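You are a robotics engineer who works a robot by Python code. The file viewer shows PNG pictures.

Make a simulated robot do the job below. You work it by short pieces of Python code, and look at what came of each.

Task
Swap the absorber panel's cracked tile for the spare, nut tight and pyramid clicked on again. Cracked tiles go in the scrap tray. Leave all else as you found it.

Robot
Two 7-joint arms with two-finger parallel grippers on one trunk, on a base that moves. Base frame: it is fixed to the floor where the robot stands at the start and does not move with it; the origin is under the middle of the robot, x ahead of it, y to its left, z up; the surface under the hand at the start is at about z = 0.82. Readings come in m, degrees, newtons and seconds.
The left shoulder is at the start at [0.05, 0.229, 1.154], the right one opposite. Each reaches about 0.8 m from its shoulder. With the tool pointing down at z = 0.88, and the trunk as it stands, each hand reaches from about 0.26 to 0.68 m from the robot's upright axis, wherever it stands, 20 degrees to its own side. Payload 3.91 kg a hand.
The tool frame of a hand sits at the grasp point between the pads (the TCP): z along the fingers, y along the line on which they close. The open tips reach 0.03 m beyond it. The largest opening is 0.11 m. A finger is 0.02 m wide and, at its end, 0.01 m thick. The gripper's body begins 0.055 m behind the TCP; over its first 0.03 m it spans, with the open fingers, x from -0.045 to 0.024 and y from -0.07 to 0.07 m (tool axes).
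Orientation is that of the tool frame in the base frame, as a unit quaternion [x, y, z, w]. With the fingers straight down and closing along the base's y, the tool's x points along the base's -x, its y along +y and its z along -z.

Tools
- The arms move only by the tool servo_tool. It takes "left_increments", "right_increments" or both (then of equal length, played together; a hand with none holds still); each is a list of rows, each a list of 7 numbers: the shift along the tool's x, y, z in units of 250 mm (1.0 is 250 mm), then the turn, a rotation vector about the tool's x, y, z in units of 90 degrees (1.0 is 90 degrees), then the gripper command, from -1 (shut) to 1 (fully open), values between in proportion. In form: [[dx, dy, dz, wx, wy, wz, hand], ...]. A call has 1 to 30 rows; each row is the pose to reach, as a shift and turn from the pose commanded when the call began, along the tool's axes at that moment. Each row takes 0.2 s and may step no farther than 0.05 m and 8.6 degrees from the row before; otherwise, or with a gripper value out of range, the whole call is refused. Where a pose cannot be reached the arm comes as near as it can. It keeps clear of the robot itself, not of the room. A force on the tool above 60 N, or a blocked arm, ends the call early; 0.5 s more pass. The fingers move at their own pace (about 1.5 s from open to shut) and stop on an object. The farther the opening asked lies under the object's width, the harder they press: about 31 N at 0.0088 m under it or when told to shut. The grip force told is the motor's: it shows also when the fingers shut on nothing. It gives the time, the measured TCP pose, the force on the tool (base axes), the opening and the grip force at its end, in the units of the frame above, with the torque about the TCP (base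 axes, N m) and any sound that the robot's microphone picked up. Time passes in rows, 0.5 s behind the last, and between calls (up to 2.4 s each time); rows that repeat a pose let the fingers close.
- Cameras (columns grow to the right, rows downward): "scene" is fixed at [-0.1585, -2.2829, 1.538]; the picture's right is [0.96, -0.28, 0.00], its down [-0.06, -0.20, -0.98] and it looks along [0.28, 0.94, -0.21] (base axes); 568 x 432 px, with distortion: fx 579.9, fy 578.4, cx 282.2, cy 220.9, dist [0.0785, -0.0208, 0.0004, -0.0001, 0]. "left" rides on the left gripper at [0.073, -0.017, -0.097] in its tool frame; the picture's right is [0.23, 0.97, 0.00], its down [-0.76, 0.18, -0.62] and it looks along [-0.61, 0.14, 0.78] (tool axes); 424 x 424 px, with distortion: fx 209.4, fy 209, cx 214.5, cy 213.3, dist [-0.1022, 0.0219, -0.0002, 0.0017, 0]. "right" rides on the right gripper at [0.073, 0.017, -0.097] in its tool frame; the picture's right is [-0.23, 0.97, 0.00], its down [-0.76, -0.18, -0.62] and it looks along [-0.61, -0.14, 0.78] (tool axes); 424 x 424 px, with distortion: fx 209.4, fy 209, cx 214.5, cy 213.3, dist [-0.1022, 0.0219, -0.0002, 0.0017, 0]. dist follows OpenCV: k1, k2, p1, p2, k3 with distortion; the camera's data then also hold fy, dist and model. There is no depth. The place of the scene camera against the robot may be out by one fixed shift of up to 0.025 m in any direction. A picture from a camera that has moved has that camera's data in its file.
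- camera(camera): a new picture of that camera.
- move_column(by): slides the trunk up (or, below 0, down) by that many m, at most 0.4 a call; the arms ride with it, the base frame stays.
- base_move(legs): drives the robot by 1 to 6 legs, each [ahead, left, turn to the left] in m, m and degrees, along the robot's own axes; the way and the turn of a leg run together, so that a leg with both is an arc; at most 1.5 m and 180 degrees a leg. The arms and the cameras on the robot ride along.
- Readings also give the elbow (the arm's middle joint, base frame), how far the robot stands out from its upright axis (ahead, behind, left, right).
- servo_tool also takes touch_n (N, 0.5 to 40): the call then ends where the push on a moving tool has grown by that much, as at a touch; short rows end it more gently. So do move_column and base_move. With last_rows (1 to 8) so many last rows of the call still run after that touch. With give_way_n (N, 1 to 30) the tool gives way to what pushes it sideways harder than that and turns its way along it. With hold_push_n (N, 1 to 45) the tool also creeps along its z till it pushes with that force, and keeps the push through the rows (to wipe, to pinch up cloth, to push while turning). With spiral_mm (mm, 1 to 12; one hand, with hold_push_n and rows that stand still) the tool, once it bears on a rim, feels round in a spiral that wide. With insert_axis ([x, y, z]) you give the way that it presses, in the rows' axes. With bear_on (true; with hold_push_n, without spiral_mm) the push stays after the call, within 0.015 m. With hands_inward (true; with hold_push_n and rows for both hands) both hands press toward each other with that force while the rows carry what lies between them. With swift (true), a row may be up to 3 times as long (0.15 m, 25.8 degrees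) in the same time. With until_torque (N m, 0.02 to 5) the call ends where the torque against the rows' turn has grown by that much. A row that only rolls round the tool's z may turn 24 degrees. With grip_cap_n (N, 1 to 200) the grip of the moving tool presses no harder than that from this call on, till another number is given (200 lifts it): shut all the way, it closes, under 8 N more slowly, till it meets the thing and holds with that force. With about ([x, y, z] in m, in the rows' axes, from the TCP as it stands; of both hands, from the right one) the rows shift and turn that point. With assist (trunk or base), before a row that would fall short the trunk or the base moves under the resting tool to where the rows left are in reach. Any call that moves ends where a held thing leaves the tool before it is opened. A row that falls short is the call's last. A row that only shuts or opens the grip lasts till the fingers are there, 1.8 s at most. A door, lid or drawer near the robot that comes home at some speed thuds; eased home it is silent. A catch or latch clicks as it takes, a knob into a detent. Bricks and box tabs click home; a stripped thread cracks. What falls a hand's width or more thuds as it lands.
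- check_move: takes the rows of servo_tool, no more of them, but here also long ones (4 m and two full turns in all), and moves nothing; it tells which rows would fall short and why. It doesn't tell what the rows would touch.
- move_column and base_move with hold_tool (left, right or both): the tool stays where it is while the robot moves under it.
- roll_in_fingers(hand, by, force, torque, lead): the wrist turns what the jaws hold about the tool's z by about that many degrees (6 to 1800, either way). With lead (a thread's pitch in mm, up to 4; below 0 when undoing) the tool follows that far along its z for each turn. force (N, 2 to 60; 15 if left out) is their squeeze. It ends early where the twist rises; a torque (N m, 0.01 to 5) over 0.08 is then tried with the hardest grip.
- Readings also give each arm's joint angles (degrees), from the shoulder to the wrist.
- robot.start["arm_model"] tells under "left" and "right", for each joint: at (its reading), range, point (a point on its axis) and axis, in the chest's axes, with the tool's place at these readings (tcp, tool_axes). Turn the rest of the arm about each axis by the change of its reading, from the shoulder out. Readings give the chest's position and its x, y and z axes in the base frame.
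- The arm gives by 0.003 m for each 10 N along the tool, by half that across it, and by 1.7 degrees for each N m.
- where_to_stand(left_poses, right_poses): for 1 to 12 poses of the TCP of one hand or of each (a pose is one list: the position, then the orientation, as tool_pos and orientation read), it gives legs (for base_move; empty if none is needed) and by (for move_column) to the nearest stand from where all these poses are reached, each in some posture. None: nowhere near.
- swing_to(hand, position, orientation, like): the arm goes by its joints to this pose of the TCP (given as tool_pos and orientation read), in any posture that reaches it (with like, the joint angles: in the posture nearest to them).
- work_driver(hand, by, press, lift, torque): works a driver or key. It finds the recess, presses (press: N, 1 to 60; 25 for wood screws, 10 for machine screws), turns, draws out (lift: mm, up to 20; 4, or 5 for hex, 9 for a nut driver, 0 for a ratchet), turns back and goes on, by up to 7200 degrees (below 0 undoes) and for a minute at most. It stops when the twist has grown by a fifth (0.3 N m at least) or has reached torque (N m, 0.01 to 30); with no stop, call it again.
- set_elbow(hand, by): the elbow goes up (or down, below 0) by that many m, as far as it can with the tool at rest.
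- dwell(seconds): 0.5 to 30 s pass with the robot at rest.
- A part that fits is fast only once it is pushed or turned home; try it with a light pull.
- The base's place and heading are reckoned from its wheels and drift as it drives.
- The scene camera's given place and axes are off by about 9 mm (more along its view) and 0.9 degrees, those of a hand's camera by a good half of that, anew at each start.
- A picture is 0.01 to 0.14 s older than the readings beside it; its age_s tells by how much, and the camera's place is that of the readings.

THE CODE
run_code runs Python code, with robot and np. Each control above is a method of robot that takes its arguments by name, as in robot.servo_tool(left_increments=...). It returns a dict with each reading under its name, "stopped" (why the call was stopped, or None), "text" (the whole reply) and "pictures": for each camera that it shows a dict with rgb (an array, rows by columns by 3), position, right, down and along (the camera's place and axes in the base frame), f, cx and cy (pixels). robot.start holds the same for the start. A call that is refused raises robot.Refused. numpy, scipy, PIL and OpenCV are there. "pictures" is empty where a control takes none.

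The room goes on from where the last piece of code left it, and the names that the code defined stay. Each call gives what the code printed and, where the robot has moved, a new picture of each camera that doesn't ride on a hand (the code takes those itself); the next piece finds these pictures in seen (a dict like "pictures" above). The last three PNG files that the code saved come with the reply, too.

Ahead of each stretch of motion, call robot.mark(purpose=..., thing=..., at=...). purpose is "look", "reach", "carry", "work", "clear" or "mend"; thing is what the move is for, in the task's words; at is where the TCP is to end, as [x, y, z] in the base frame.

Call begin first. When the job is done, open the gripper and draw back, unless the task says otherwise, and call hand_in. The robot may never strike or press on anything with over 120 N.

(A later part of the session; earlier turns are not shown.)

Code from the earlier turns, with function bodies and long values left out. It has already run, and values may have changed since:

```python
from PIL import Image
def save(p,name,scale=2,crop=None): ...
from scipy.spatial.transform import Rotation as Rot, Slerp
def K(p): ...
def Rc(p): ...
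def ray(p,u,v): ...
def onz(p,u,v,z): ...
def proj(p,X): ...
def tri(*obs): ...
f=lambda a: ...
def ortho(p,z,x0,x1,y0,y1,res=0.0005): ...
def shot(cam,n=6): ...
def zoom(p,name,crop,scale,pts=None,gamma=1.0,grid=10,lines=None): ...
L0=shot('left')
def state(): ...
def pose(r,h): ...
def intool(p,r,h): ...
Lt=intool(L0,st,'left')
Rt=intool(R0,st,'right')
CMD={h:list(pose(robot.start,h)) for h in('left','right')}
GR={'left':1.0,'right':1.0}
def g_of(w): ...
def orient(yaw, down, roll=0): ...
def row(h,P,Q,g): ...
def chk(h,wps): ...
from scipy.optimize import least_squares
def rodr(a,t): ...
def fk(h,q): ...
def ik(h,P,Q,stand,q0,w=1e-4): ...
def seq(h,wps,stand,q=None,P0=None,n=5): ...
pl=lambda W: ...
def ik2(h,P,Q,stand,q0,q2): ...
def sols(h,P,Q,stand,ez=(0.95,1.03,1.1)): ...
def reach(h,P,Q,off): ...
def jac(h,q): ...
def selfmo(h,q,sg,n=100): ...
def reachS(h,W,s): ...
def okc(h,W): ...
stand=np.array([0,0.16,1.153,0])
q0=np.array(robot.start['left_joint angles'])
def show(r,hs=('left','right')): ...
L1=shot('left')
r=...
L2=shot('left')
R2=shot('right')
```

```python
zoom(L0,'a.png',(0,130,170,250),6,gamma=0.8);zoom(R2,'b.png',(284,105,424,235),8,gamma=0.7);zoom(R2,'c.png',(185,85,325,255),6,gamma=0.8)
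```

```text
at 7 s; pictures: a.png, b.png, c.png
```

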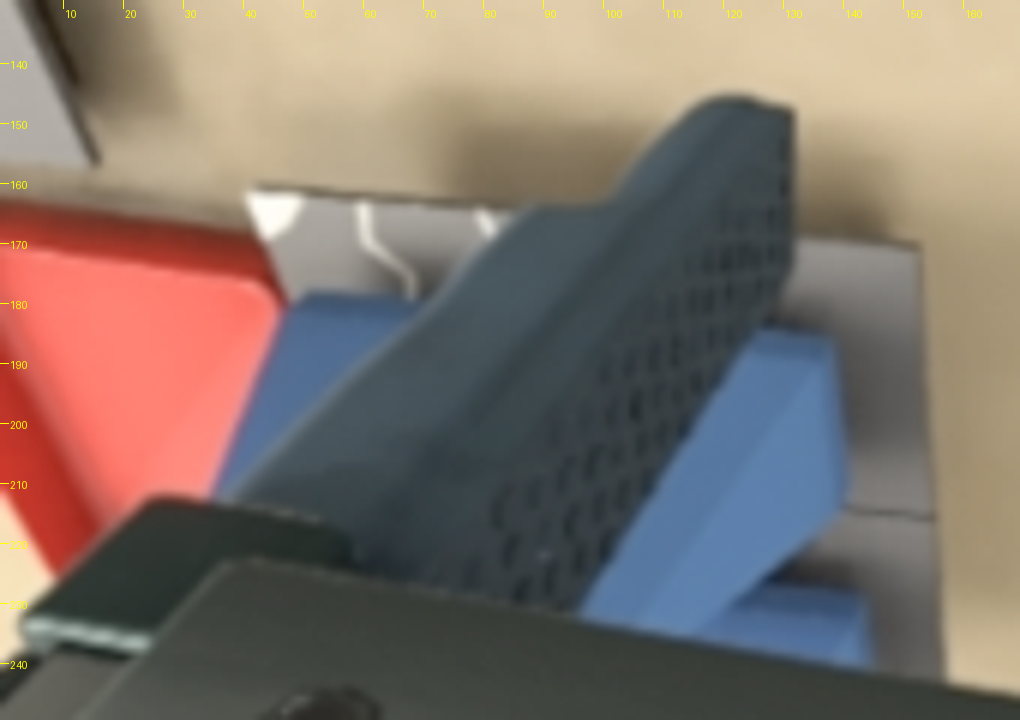

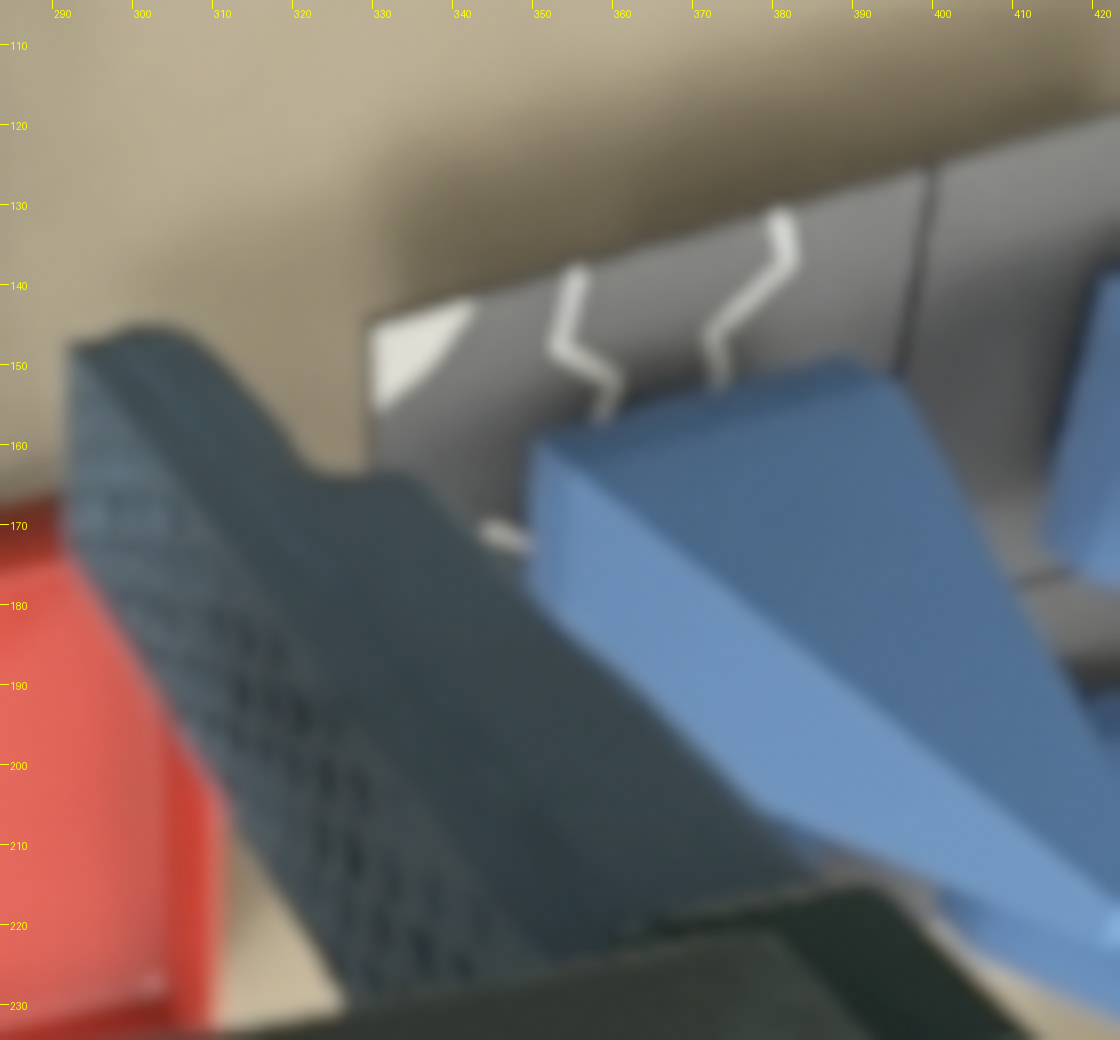

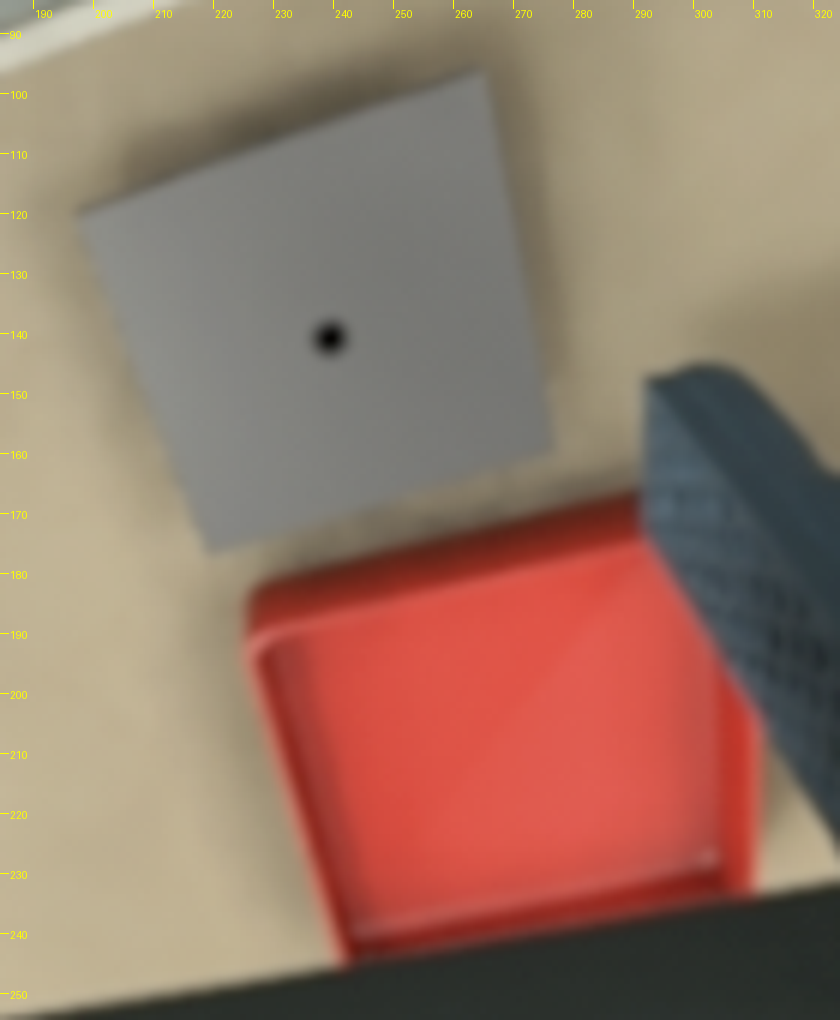

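```python
def Z(crop,s): return lambda x,y:(crop[0]+x/s-.5,crop[1]+y/s-.5)
VIEWS={};OBS=[]
NOM={'left':np.array([0.073,-0.017,-0.097]),'right':np.array([0.073,0.017,-0.097])}
def orth(M): U,_,V=np.linalg.svd(M);return U@V
_a=(Rc(Lt)+np.diag([1,-1,1])@Rc(Rt)@np.diag([-1,1,1]))/2
NOMR={'left':orth(_a),'right':orth(np.diag([1,-1,1])@_a@np.diag([-1,1,1]))}
def addview(n,h,p,sig=0.0006):
    Rt_=orth(Rc(p))@NOMR[h].T; VIEWS[n]=dict(h=h,p=p,R=Rt_,P=p['position']-Rt_@NOM[h],sig=sig)
def ob(v,z,lst,s=0.5):
    for n,x,y in lst: OBS.append((v,n,np.array(z(x,y)),s))
PAR=dict(px=(0.598,.05),py=(0.238,.05),pz=(0.872,.05),yaw=(0.1,.1),pitch=(0.1015,0.001),hw=(0.028,.01),s0=(0.012,.02),s1=(0.025,.02),tip=(0.13,.03),th=(0.006,.003),fw=(0.009,.002),fz=(0.03,0.0007),
 sx=(0.485,.02),sy=(0.0,.02),sz=(0.846,.02),syaw=(0.1,.1))
FREE={}
def pan(a,u,v,z): c,s=np.cos(a['yaw']),np.sin(a['yaw']);return np.array([a['px']+c*u-s*v,a['py']+s*u+c*v,a['pz']+z])
def point(a,n):
    e=a['pitch']/2+0.05
    if n[0]=='g': return pan(a,n[1]*e,n[2]*e,-a['th']*(len(n)>3))
    if n[0]=='s': return pan(a,n[1]*a['pitch']/2+n[3]*a['hw'],n[2]*a['pitch']/2+n[4]*a['hw'],a['s%d'%n[5]])
    if n[0]=='t': return pan(a,n[1]*a['pitch']/2,n[2]*a['pitch']/2,a['tip'])
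    if n[0]=='c': return pan(a,a[n[1]+'u'],a[n[1]+'v'],0.0002)
    if n[0]=='ax': return pan(a,-a['pitch']/2,-a['pitch']/2,a[n[1]])
    if n[0]=='w': return np.array([a[n[1]+k] for k in'xyz'])
    if n[0]=='sp': c,s=np.cos(a['syaw']),np.sin(a['syaw']);return np.array([a['sx']+.05*(c*n[1]-s*n[2]),a['sy']+.05*(s*n[1]+c*n[2]),a['sz']])
    if n[0]=='f': return np.array([n[1]*a['fw'],n[2],a['fz']])
D=np.array(L0['dist'])
def pj(c):
    x,y=c[0]/c[2],c[1]/c[2];r2=x*x+y*y;k=1+D[0]*r2+D[1]*r2*r2
    return np.array([209.4*(x*k+2*D[2]*x*y+D[3]*(r2+2*x*x))+214.5,209*(y*k+D[2]*(r2+2*y*y)+2*D[3]*x*y)+213.3])
def BA(verbose=True):
    global A,MNT,VP
    ks=list(PAR);vs=list(VIEWS);n=len(ks)
    x0=np.array([PAR[k][0] for k in ks]+[0]*12+[0]*6*len(vs),float)
    sg=np.array([PAR[k][1] for k in ks]+([.003]*3+[.006]*3)*2+sum([[VIEWS[v]['sig']]*3+[.002]*3 for v in vs],[]))
    def un(x):
        a=dict(zip(ks,x));m={h:(NOM[h]+x[n+6*i:n+6*i+3],Rot.from_rotvec(x[n+6*i+3:n+6*i+6]).as_matrix()@NOMR[h]) for i,h in enumerate(('left','right'))}
        vp={v:(VIEWS[v]['P']+x[n+12+6*i:n+15+6*i],Rot.from_rotvec(x[n+15+6*i:n+18+6*i]).as_matrix()@VIEWS[v]['R']) for i,v in enumerate(vs)}
        return a,m,vp
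    def res(y):
        a,m,vp=un(x0+y*sg);o=[]
        for v,nm,uv,s in OBS:
            X=point(a,nm)
            if v in VIEWS: X=vp[v][1].T@(X-vp[v][0]);h=VIEWS[v]['h']
            else: h=v
            o.append((pj(m[h][1].T@(X-m[h][0]))-uv)/s)
        return np.concatenate(o+[y])
    s=least_squares(res,np.zeros(len(x0)),loss='soft_l1',f_scale=2);A,MNT,VP=un(x0+s.x*sg)
    sd=np.sqrt(np.diag(np.linalg.inv(s.jac.T@s.jac)))*sg
    print(', '.join('%s %.4f(%.4f)'%(k,A[k],sd[i]) for i,k in enumerate(ks)));print('yaw',np.degrees(A['yaw']),np.degrees(A['syaw']),'mounts',(s.x*sg)[n:n+12])
    print('stud',pan(A,-A['pitch']/2,-A['pitch']/2,0))
    e=s.fun[:2*len(OBS)].reshape(-1,2);print('rms',np.sqrt((e**2).mean()))
    for o,ee in zip(OBS,e):
        if np.abs(ee).max()>2.2: print('  bad',o[:2],ee*o[3])
def camfrom(p,h,P,R):
    q=dict(p);q['position']=P+R@MNT[h][0];M=R@MNT[h][1];q['right'],q['down'],q['along']=M.T;return q
def fixv(v): return camfrom(VIEWS[v]['p'],VIEWS[v]['h'],*VP[v])
def fix(p,h):
    R_=orth(Rc(p))@NOMR[h].T;return camfrom(p,h,p['position']-R_@NOM[h],R_)
addview('L0','left',L0,.0015);addview('L1','left',L1);addview('L2','left',L2);addview('R2','right',R2)
for k,(u,v) in dict(k1=(-.085,-.065),k2=(-.09,-.025),k3=(-.08,-.035),k4=(-.075,-.05)).items(): PAR[k+'u']=(u,.03);PAR[k+'v']=(v,.03)
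ob('L2',Z((100,0),8),[(('g',-1,-1),52,7),(('g',-1,0),895,122),(('g',0,0),868,705),(('g',1,0),860,1003),(('s',-1,-1,-1,-1,0),266,303),(('s',-1,-1,-1,-1,1),240,378),(('s',-1,-1,-1,1,0),684,356),(('s',-1,-1,-1,1,1),668,437),(('c','k1'),362,160),(('c','k2'),688,177),(('c','k3'),594,238),(('c','k4'),463,245)])
ob('L2',Z((200,0),8),[(('g',-1,1),926,292),(('g',-1,1,1),922,258),(('g',0,1),632,806),(('g',1,1),482,1078),(('s',-1,1,-1,-1,0),242,420),(('s',-1,1,-1,-1,1),232,498),(('s',-1,1,-1,1,0),668,500),(('s',-1,1,-1,1,1),664,582)])
ob('L2',Z((0,0),2.5),[(('t',-1,-1),351,387),(('t',-1,1),595,427),(('t',1,-1),402,453),(('t',1,1),567,480)],0.8)
ob('L1',Z((0,120),5),[(('g',-1,1),309,172),(('g',-1,0),38,150),(('s',-1,1,-1,1,0),243,246)],0.7)
ob('L0',Z((0,130),6),[(('g',-1,-1),245,193),(('g',-1,1),919,250),(('g',0,1),936,518),(('c','k1'),366,241),(('c','k4'),410,274),(('sp',1,1),93,166),(('s',-1,1,-1,1,0),834,336)],0.6)
ob('R2',Z((284,105),8),[(('g',-1,-1),371,327),(('g',-1,0),933,168),(('c','k1'),559,346),(('c','k2'),790,262),(('c','k3'),711,335),(('c','k4'),617,380),(('s',-1,-1,-1,-1,0),533,437)],0.6)
ob('R2',Z((185,85),6),[(('sp',-1,-1),73,214),(('sp',-1,1),484,67),(('sp',1,1),556,450),(('sp',1,-1),209,557),(('sp',0,0),330,338)],0.6)
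ob('left',Z((0,130),6),[(('f',1,-.055),794,108),(('f',-1,-.055),794,268)],0.8)
ob('left',Z((0,0),2.5),[(('f',1,.055),745,459),(('f',-1,.055),717,509)],0.8)
ob('right',Z((284,105),8),[(('f',1,.055),68,344),(('f',-1,.055),61,545)],0.8)
ob('right',Z((0,0),2.5),[(('f',1,-.055),324,463),(('f',-1,-.055),351,513)],0.8)
BA()
```

```text
px 0.6068(0.0011), py 0.2439(0.0008), pz 0.8737(0.0011), yaw 0.1075(0.0035), pitch 0.1021(0.0005), hw 0.0278(0.0002), s0 0.0154(0.0005), s1 0.0280(0.0005), tip 0.1307(0.0007), th 0.0053(0.0007), fw 0.0090(0.0002), fz 0.0292(0.0007), sx 0.4910(0.0012), sy 0.0048(0.0008), sz 0.8470(0.0017), syaw 0.1048(0.0076), k1u -0.0871(0.0006), k1v -0.0672(0.0005), k2u -0.0907(0.0006), k2v -0.0249(0.0005), k3u -0.0805(0.0006), k3v -0.0382(0.0005), k4u -0.0770(0.0006), k4v -0.0562(0.0005)
yaw 6.161425657386328 6.006692899308038 mounts [-0.0063  0.0008  0.0033 -0.0002 -0.0061  0.0029 -0.0062  0.0016  0.0019
 -0.0087 -0.0054  0.0028]
stud [0.5615 0.1877 0.8737]
rms 0.45045681405142485
at 7 s; pictures: none, as the robot has not moved
```

```python
from scipy.interpolate import PchipInterpolator
from scipy.spatial.transform import RotationSpline
def plan(h,wps,step=0.035,deg=7.0,n=None):
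    Ps=[CMD[h][0]]+[np.array(w[0],float) for w in wps];Qs=[CMD[h][1]]
    for w in wps: Qs.append(w[1] if len(w)>1 and w[1] is not None else Qs[-1])
    c=[0]
    for i in range(1,len(Ps)): c.append(c[-1]+max(np.linalg.norm(Ps[i]-Ps[i-1])/step,np.degrees((Qs[i]*Qs[i-1].inv()).magnitude())/deg,1e-3))
    c=np.array(c);fp=PchipInterpolator(c,np.array(Ps));sl=Slerp(c,Rot.concatenate(Qs))
    N=n or int(np.ceil(c[-1]))+2
    while True:
        w=np.ones(N)
        if N>3: w[0]=w[-1]=0.4;w[1]=w[-2]=0.8
        ts=np.minimum(np.cumsum(w)/w.sum()*c[-1],c[-1]);P=np.vstack([Ps[0],fp(ts)]);Q=sl(np.r_[0,ts])
        if np.linalg.norm(np.diff(P,axis=0),axis=1).max()<0.049 and np.degrees((Q[1:]*Q[:-1].inv()).magnitude()).max()<8.5: break
        N+=1
    return [(P[i],Q[i]) for i in range(1,N+1)]
def go(h,wps,w=None,step=0.035,deg=7.0,hold=0,n=None,check=True,quiet=False,**kw):
    global r
    tr=plan(h,wps,step,deg,n);tr+=[tr[-1]]*hold
    g=GR[h] if w is None else g_of(w)
    assert len(tr)<=30,len(tr)
    rows=[row(h,P,Q,g) for P,Q in tr]
    if check:
        t=robot.check_move(**{h+'_increments':rows})['text']
        if 'every row' not in t: print('NOT MOVED:',t);raise RuntimeError('reach')
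    r=robot.servo_tool(**{h+'_increments':rows},**kw);GR[h]=g
    CMD[h]=list(tr[-1])
    if not quiet or r['stopped']: show(r,(h,))
    if r['stopped']: CMD[h][0]=pose(r,h)[0];print(r['text'].split('left_tool_pos')[0])
    return r
def grip(h,w,n=1,**kw):
    global r
    GR[h]=g_of(w);r=robot.servo_tool(**{h+'_increments':[[0,0,0,0,0,0,GR[h]]]*n},**kw);show(r,(h,));return r
YAW=6.1;U=np.array([np.cos(np.radians(YAW)),np.sin(np.radians(YAW)),0]);V=np.array([-U[1],U[0],0]);UP=np.array([0,0,1.])
STUD=pan(A,-A['pitch']/2,-A['pitch']/2,0)
Qp=orient(YAW,25);Pp=STUD+UP*0.024-Qp.apply([0,0,0.012]);print(Pp)
pre=Pp-Qp.apply([0,0,0.07])+UP*0.005
go('left',[(pre,Qp)],w=0.08)
L3=shot('left');R3=shot('right');addview('L3','left',L3)
zoom(L3,'a.png',(0,0,424,300),2.5,grid=20);zoom(L3,'b.png',(110,70,290,210),6,gamma=0.7);zoom(R3,'c.png',(212,0,424,260),4,grid=20,gamma=0.7)
```

```text
[0.5507 0.1866 0.9027]
t 9.3 stopped None {"left joints allow a turn about the tool's z of": [330.0, -120.0], 'robot x, y, heading': [0.0049, 0.1646, -0.0], 'chest position': [-0.0006, 0.161, 1.1533]}
  left [0.4861 0.1803 0.9387] dP [-0.0015  0.0005  0.0014] dR [-0.1  0.  -0.2] F [0.1, 0.1, -1.3] T [0.0, 0.04, 0.0] open 0.0803 gf 0.1 q [65.9, 17.4, -92.7, 112.1, 0.4, -100.0, 95.2]
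at 9 s; pictures: scene, a.png, b.png, c.png
```

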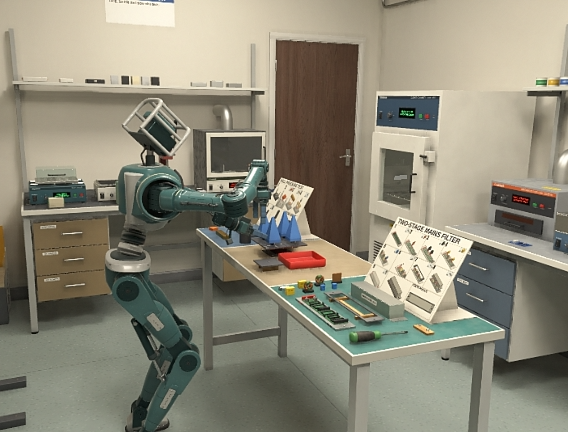

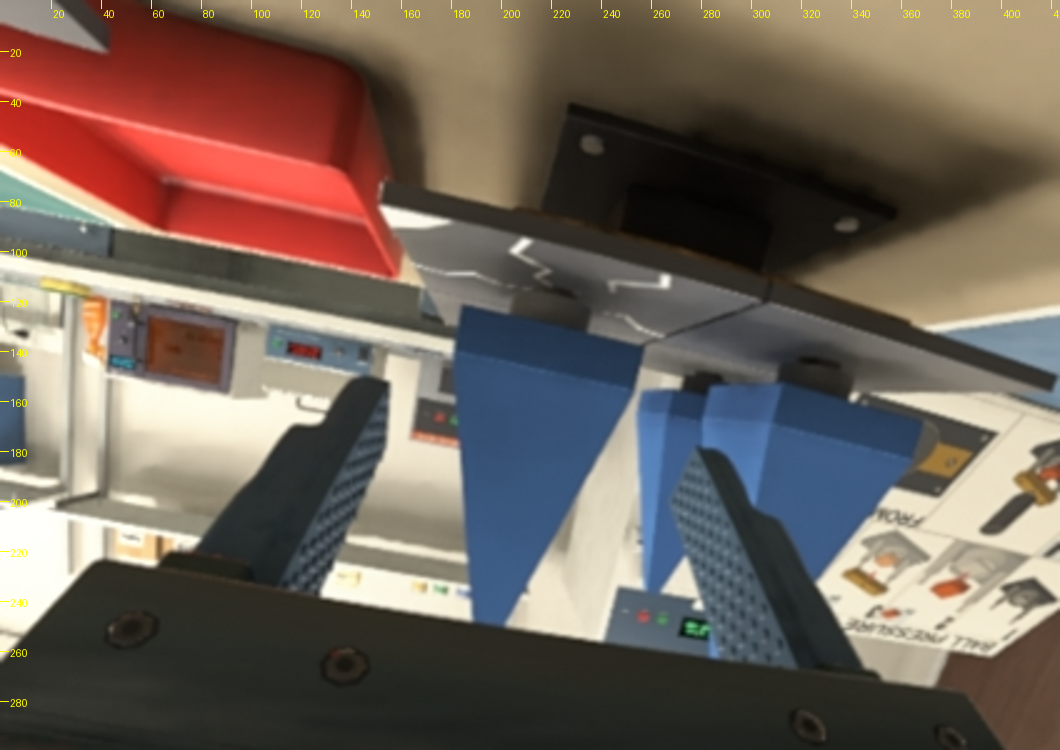

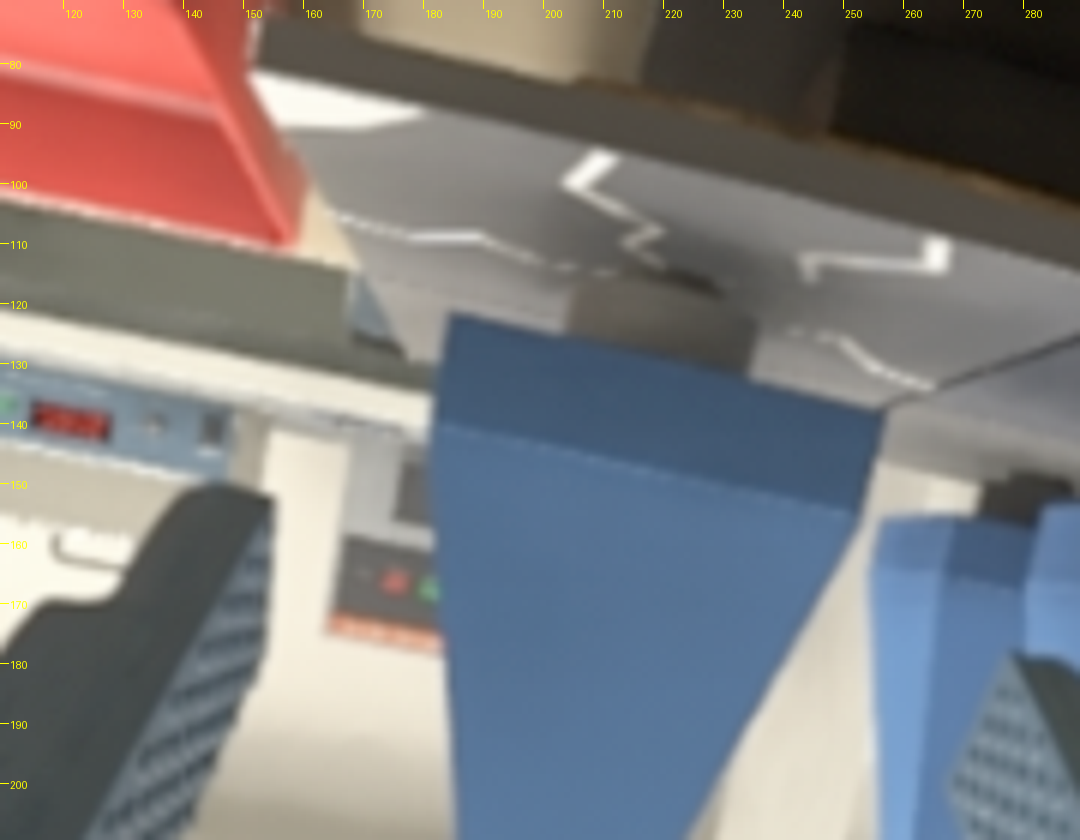

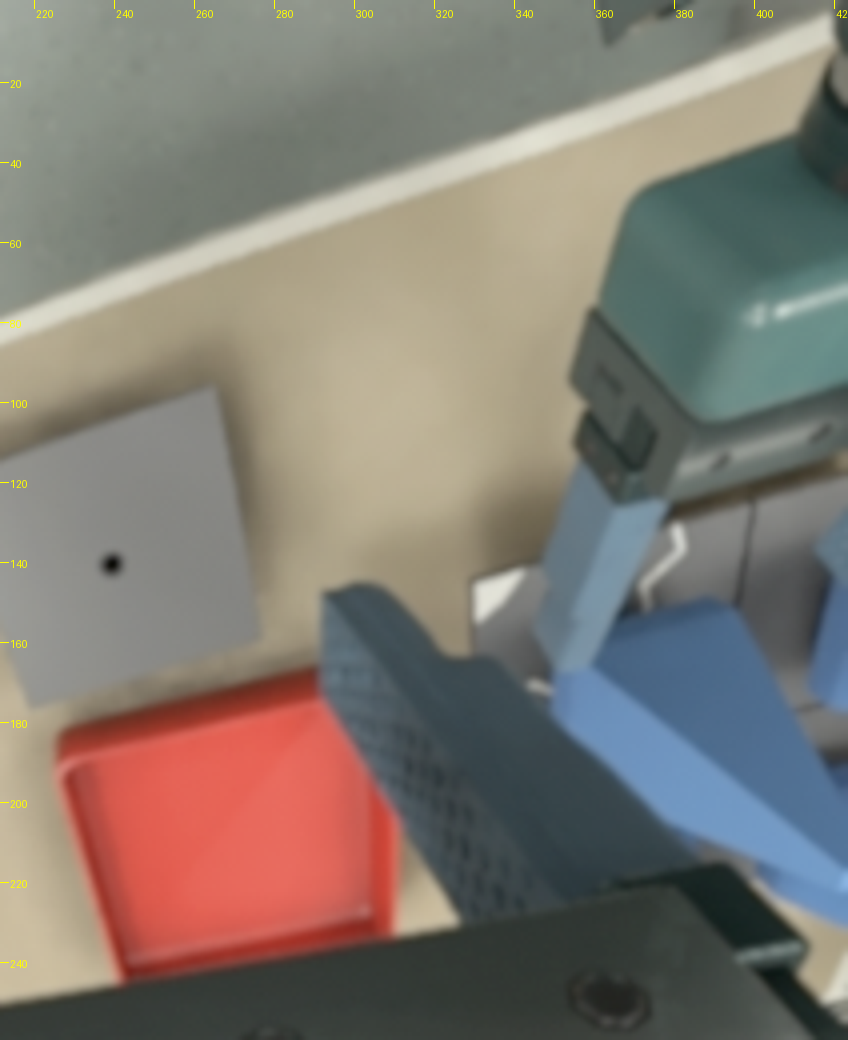

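```python
ob('L3',Z((110,70),6),[(('g',-1,-1),246,70),(('g',-1,-1,1),258,16),(('c','k1'),574,182),(('c','k2'),938,268),(('c','k3'),805,260),(('c','k4'),655,232),(('s',-1,-1,-1,-1,0),449,311),(('s',-1,-1,-1,-1,1),429,420),(('s',-1,-1,-1,1,0),886,411),(('s',-1,-1,-1,1,1),861,517)])
ob('L3',Z((0,0),2.5),[(('g',-1,0),765,302),(('g',-1,1),1054,390),(('s',-1,1,-1,1,0),923,423),(('s',-1,1,-1,1,1),913,459),(('s',-1,1,-1,-1,0),781,382),(('sp',1,1),106,52)],0.8)
ob('left',Z((110,70),6),[(('f',1,-.04015),274,498),(('f',1,.04015),1012,652)],0.8)
PAR['fx']=(0,0.004);PAR['fz']=(0.029,0.002)
_point=point
def point(a,n):
    if n[0]=='f': return np.array([a['fx']+n[1]*a['fw'],n[2],a['fz']])
    return _point(a,n)
BA()
zoom(L3,'b.png',(200,30,424,200),5,gamma=0.5)
```

```text
px 0.6029(0.0012), py 0.2437(0.0006), pz 0.8748(0.0012), yaw 0.1074(0.0031), pitch 0.1019(0.0004), hw 0.0277(0.0001), s0 0.0153(0.0002), s1 0.0282(0.0003), tip 0.1305(0.0006), th 0.0053(0.0003), fw 0.0090(0.0002), fz 0.0261(0.0010), sx 0.4872(0.0013), sy 0.0046(0.0007), sz 0.8495(0.0012), syaw 0.1074(0.0074), k1u -0.0871(0.0005), k1v -0.0669(0.0003), k2u -0.0907(0.0005), k2v -0.0246(0.0003), k3u -0.0803(0.0005), k3v -0.0380(0.0003), k4u -0.0767(0.0005), k4v -0.0561(0.0003), fx 0.0034(0.0012)
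yaw 6.154298091277717 6.152696141829229 mounts [-0.0034  0.0009  0.0007 -0.0001 -0.0045  0.0038 -0.0032  0.0019 -0.0008
 -0.0059 -0.0031  0.002 ]
stud [0.5577 0.1876 0.8748]
rms 0.49834022237175646
at 9 s; pictures: b.png
```

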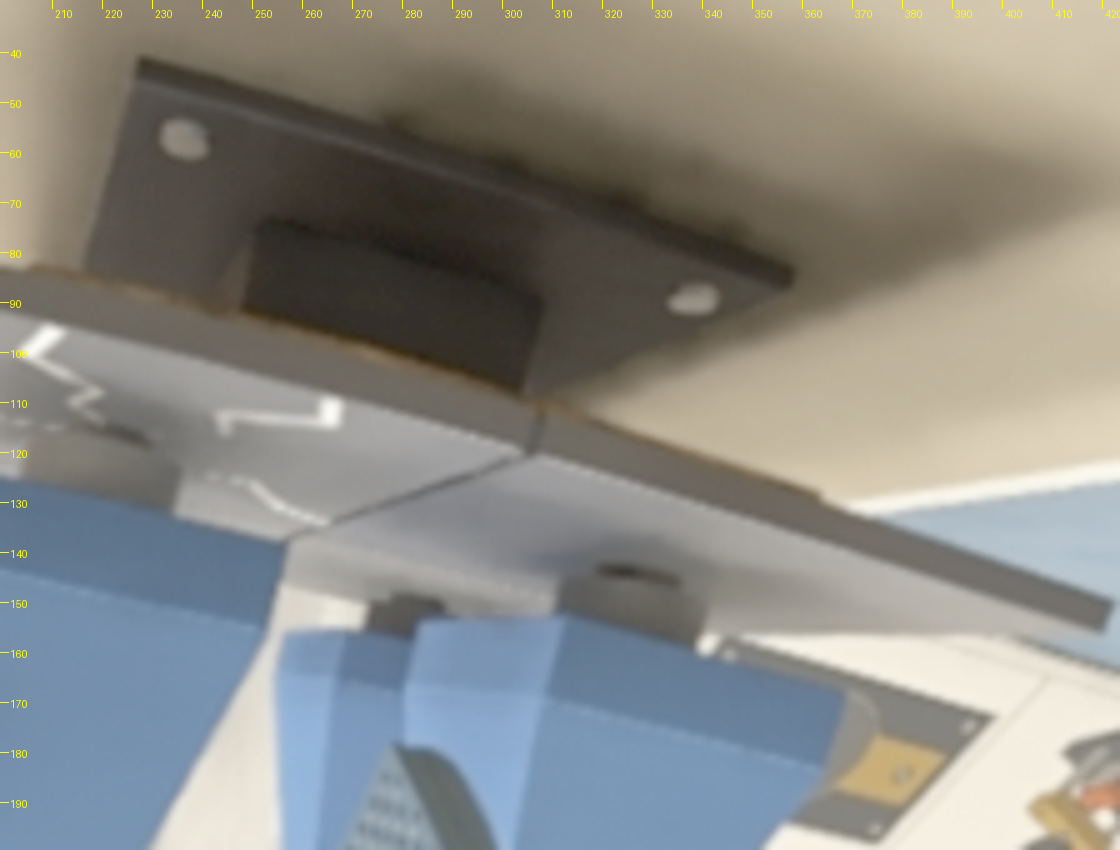

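```python
STUD=pan(A,-A['pitch']/2,-A['pitch']/2,0)
Pp=STUD+UP*0.025-Qp.apply([0,0,0.011]);print(Pp)
go('left',[(Pp,Qp)],step=0.02)
L4=shot('left');addview('L4','left',L4)
grip('left',0,2)
L5=shot('left');R5=shot('right')
zoom(L4,'a.png',(0,0,424,300),2.5,grid=20,gamma=0.7);zoom(L5,'b.png',(130,80,300,220),6,gamma=0.6);zoom(R5,'c.png',(284,60,424,240),6,gamma=0.7)
```

```text
[0.5478 0.1865 0.9044]
t 10.9 stopped None {"left joints allow a turn about the tool's z of": [310.0, -120.0], 'robot x, y, heading': [0.0049, 0.1645, -0.0], 'chest position': [-0.0012, 0.1609, 1.1545]}
  left [0.5471 0.1885 0.9034] dP [-0.0007  0.002  -0.001 ] dR [-0.1  0.1 -0.2] F [-0.1, -0.1, -0.1] T [-0.05, -0.03, -0.04] open 0.0803 gf 0.1 q [65.0, 17.4, -92.9, 98.6, -0.4, -86.6, 95.5]
t 12.1 stopped None {"left joints allow a turn about the tool's z of": [310.0, -120.0], 'robot x, y, heading': [0.0049, 0.1645, -0.0], 'chest position': [-0.0012, 0.1607, 1.1545], 'heard': 'pop'}
  left [0.5479 0.1859 0.9033] dP [ 0.0001 -0.0006 -0.0011] dR [-0.2  0.   0.2] F [0.2, -2.9, 0.0] T [-0.05, -0.02, -0.04] open 0.0553 gf 30.3 q [64.9, 17.2, -92.7, 98.4, -0.4, -86.8, 95.5]
at 12 s; pictures: scene, a.png, b.png, c.png
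```

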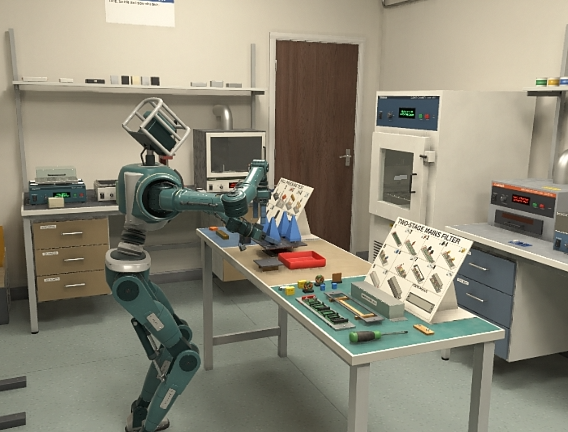

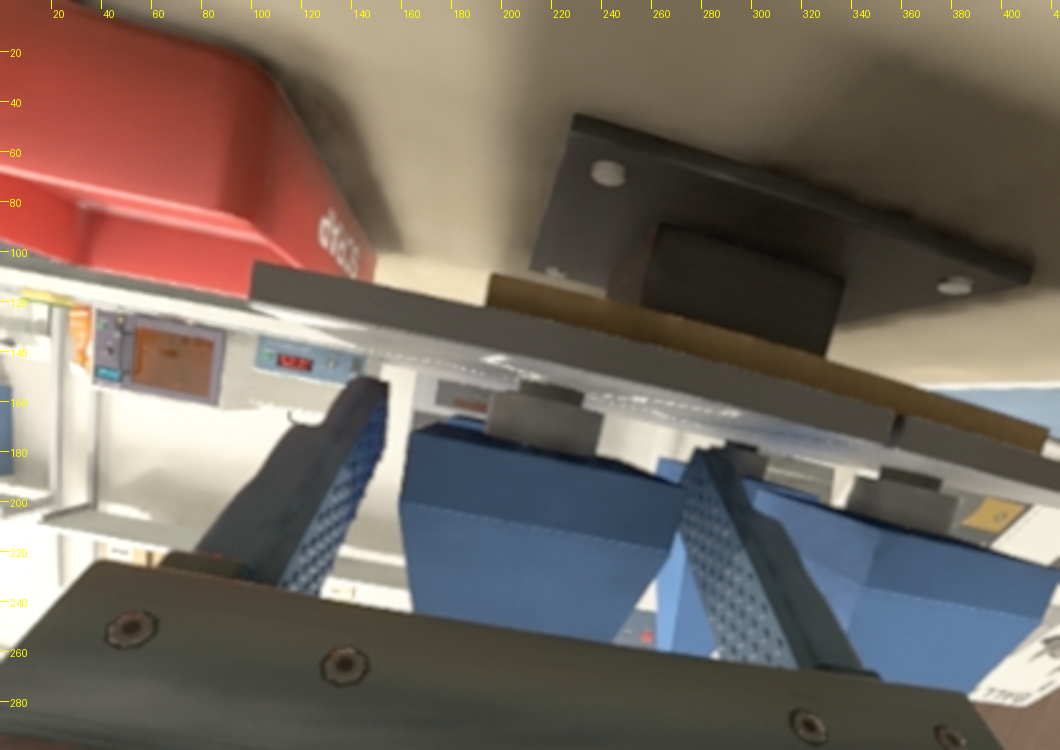

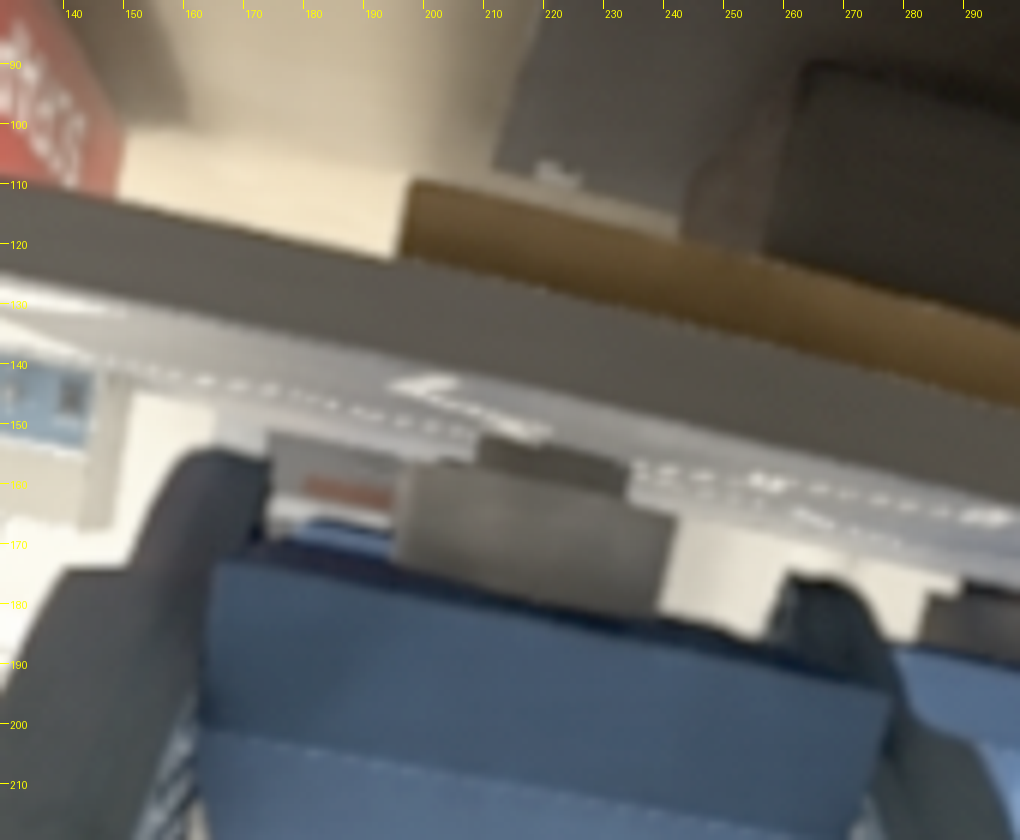

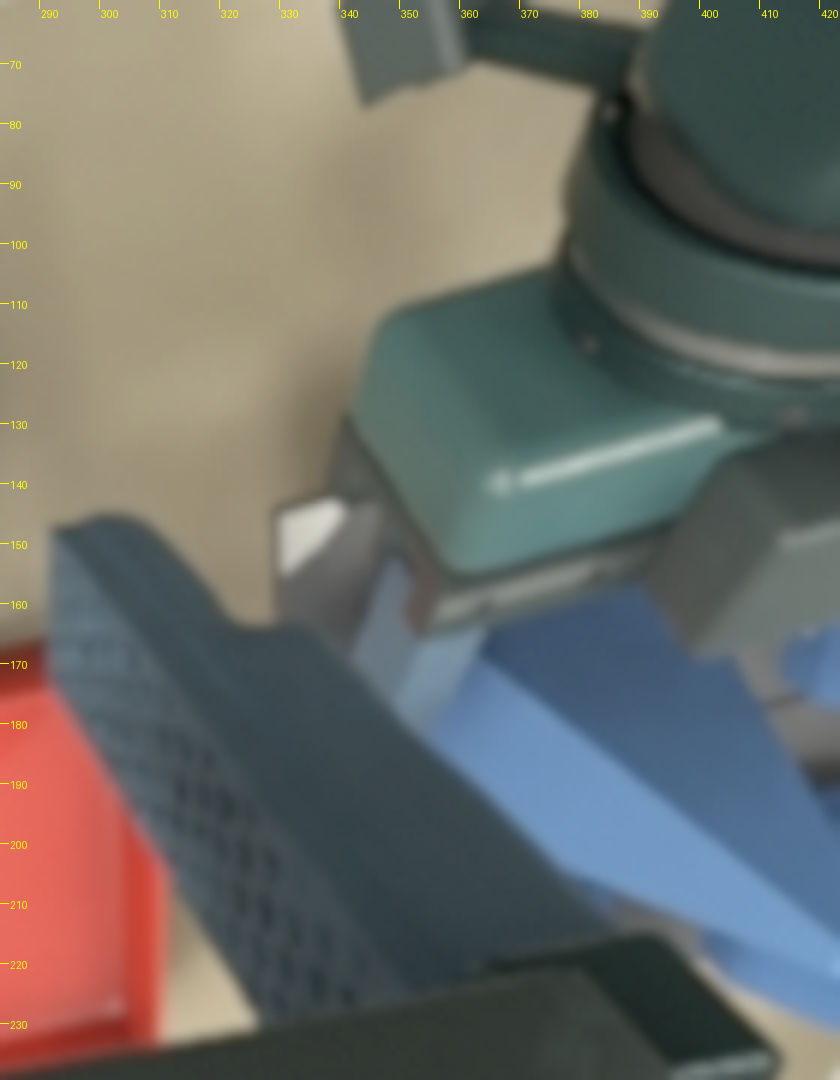

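```python
addview('L5','left',L5);r5=r
Pseat=Pp+np.array([0,-0.0005,0])
robot.mark(purpose='work',thing='pyramid (pull off)',at=list(map(float,Pseat+UP*0.045)))
go('left',[(Pseat+UP*0.045,Qp)],step=0.008)
L6=shot('left');addview('L6','left',L6)
zoom(L6,'a.png',(0,0,424,300),2.5,grid=20,gamma=0.7);zoom(L6,'b.png',(140,60,300,220),6,gamma=0.6)
```

```text
t 14.0 stopped None {"left joints allow a turn about the tool's z of": [310.0, -130.0], 'robot x, y, heading': [0.0049, 0.1645, -0.0], 'chest position': [-0.0012, 0.1608, 1.154]}
  left [0.5477 0.1863 0.951 ] dP [-0.0001  0.0003  0.0016] dR [-0.1  0.1  0.1] F [0.2, -0.3, 0.1] T [0.01, -0.02, -0.01] open 0.0553 gf 30.5 q [69.1, 17.8, -89.5, 102.4, 4.4, -90.4, 92.0]
at 14 s; pictures: scene, a.png, b.png
```

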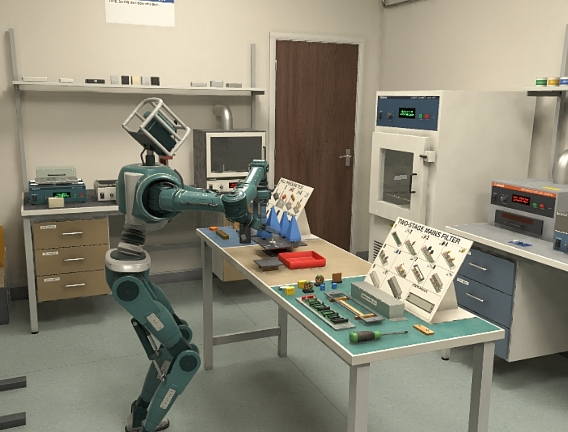

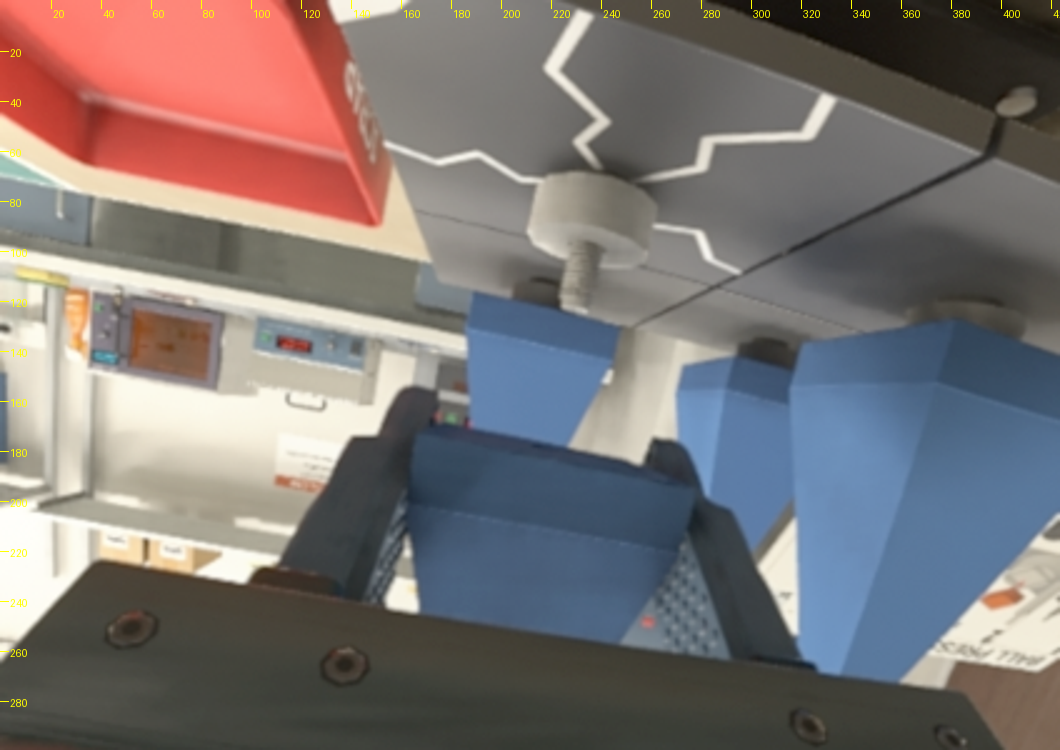

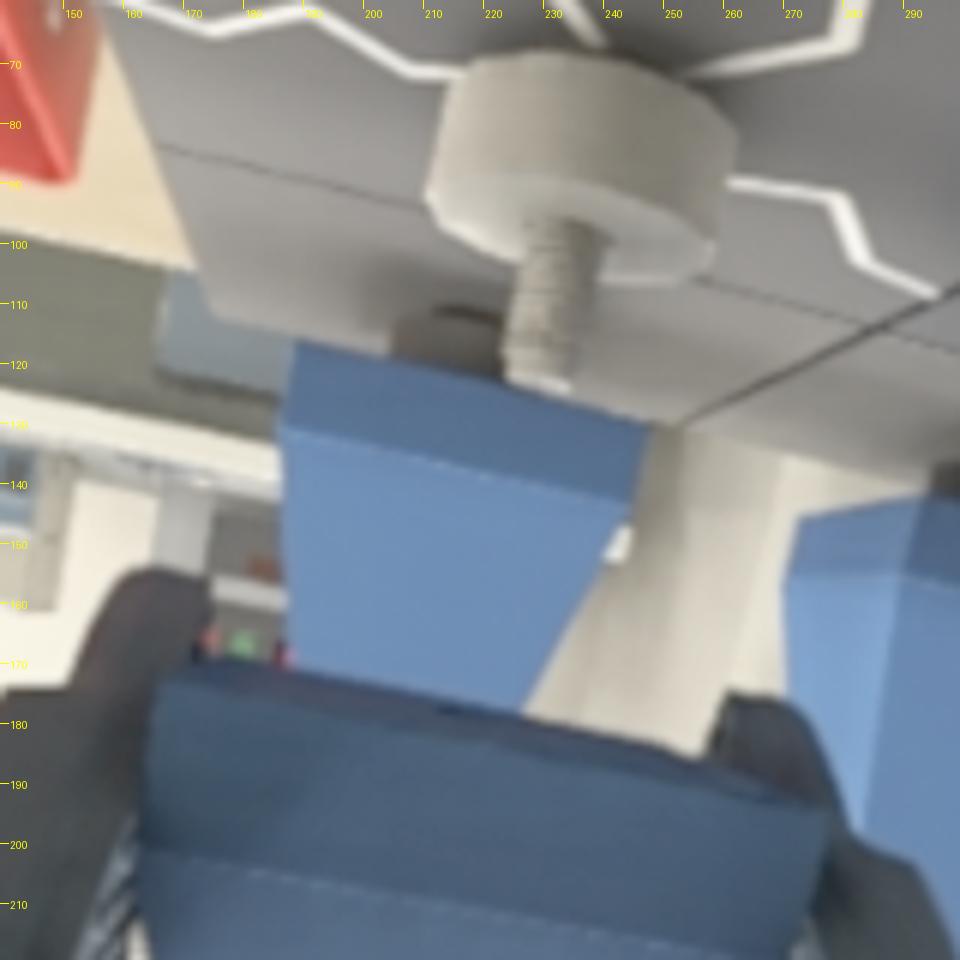

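```python
L6=shot('left',16)
ob('L6',Z((0,0),2.5),[(('c','k1'),552,68),(('c','k2'),811,135),(('c','k3'),707,141),(('c','k4'),604,123),(('g',-1,0),990,153)],0.8)
ob('L6',Z((140,60),6),[(('g',0,0),880,328),(('g',0,-1),157,144),(('g',1,-1),214,314),(('s',1,-1,-1,-1,0),295,339),(('s',1,-1,-1,1,0),651,423),(('s',1,-1,-1,-1,1),277,424),(('s',1,-1,-1,1,1),635,503)])
ob('L4',Z((0,0),2.5),[(('g',-1,-1),249,298),(('g',-1,-1,1),255,261),(('g',-1,0),892,446),(('s',-1,-1,-1,-1,0),409,436),(('s',-1,-1,-1,-1,1),399,503),(('w','f1'),574,113),(('w','f2'),1033,268)],0.8)
ob('L3',Z((200,30),5),[(('w','f1'),140,56),(('w','f2'),795,268)],0.6)
for k,v in dict(f1=(0.555,0.18,0.82),f2=(0.545,0.29,0.82)).items():
    for c,x in zip('xyz',v): PAR[k+c]=(x,.03)
PAR['ztop']=(0.032,.01);PAR['znut']=(0.015,.01)
ob('L6',Z((140,60),6),[(('ax','ztop'),538,381),(('ax','znut'),571,229)],0.7)
BA()
im=L6['rgb'][85:130,215:250].astype(float).mean(2)
im=np.clip((im-60)/(170-60),0,1)*255
Image.fromarray(im.astype(np.uint8)).resize((35*20,45*20),Image.BICUBIC).save('a.png')
c=fixv('L6');STUD=pan(A,-A['pitch']/2,-A['pitch']/2,0)
from scipy.ndimage import map_coordinates
zs=np.arange(0.014,0.034,0.00025);g=L6['rgb'].astype(float).mean(2)
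prof=np.mean([map_coordinates(g,proj(c,[STUD+UP*z+0.004*(-U*np.cos(a)+V*np.sin(a)) for z in zs]).T[::-1],order=3) for a in np.radians(np.arange(-40,41,10))],0)
for z,p in zip(zs,prof): print('%.2f %s'%(z*1000,'#'*int((p-prof.min())*2)[0:0] if 0 else int(p)),end='; ')
def circ(C,r,n=24): return [C+r*(U*np.cos(a)+V*np.sin(a)) for a in np.linspace(0,2*np.pi,n+1)]
zoom(c,'b.png',(195,55,275,135),12,lines=[circ(STUD+UP*.015,.015),circ(STUD+UP*.003,.015),circ(STUD+UP*A['ztop'],.004)],gamma=.7)
```

```text
px 0.6034(0.0010), py 0.2436(0.0005), pz 0.8740(0.0011), yaw 0.1067(0.0027), pitch 0.1023(0.0003), hw 0.0279(0.0001), s0 0.0157(0.0002), s1 0.0286(0.0002), tip 0.1309(0.0006), th 0.0053(0.0002), fw 0.0090(0.0002), fz 0.0262(0.0009), sx 0.4874(0.0012), sy 0.0041(0.0006), sz 0.8488(0.0012), syaw 0.1063(0.0074), k1u -0.0871(0.0004), k1v -0.0672(0.0003), k2u -0.0909(0.0004), k2v -0.0246(0.0003), k3u -0.0801(0.0004), k3v -0.0381(0.0003), k4u -0.0764(0.0005), k4v -0.0563(0.0003), fx 0.0032(0.0011), f1x 0.5641(0.0224), f1y 0.1800(0.0034), f1z 0.8114(0.0120), f2x 0.5383(0.0028), f2y 0.2970(0.0028), f2z 0.8183(0.0019), ztop 0.0286(0.0004), znut 0.0141(0.0004)
yaw 6.113998090538095 6.092014388564024 mounts [-0.0037  0.0009  0.0007 -0.0003 -0.0034  0.0039 -0.0035  0.0021 -0.0007
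 -0.0049 -0.0026  0.0029]
stud [0.558  0.1873 0.874 ]
rms 0.5779337962035335
  bad ('L6', ('g', 0, -1)) [-1.1953 -0.1818]
14.00 104; 14.25 95; 14.50 84; 14.75 75; 15.00 70; 15.25 70; 15.50 71; 15.75 71; 16.00 71; 16.25 72; 16.50 75; 16.75 76; 17.00 76; 17.25 74; 17.50 75; 17.75 78; 18.00 81; 18.25 82; 18.50 82; 18.75 82; 19.00 83; 19.25 83; 19.50 83; 19.75 84; 20.00 85; 20.25 88; 20.50 89; 20.75 88; 21.00 85; 21.25 84; 21.50 87; 21.75 91; 22.00 92; 22.25 91; 22.50 91; 22.75 92; 23.00 93; 23.25 93; 23.50 91; 23.75 91; 24.00 91; 24.25 91; 24.50 92; 24.75 90; 25.00 88; 25.25 86; 25.50 85; 25.75 85; 26.00 87; 26.25 91; 26.50 97; 26.75 102; 27.00 105; 27.25 106; 27.50 107; 27.75 107; 28.00 109; 28.25 113; 28.50 123; 28.75 138; 29.00 152; 29.25 157; 29.50 150; 29.75 133; 30.00 111; 30.25 89; 30.50 72; 30.75 63; 31.00 61; 31.25 62; 31.50 63; 31.75 65; 32.00 65; 32.25 66; 32.50 66; 32.75 66; 33.00 67; 33.25 67; 33.50 67; 33.75 67; 34.00 67;
at 14 s; pictures: a.png, b.png
```

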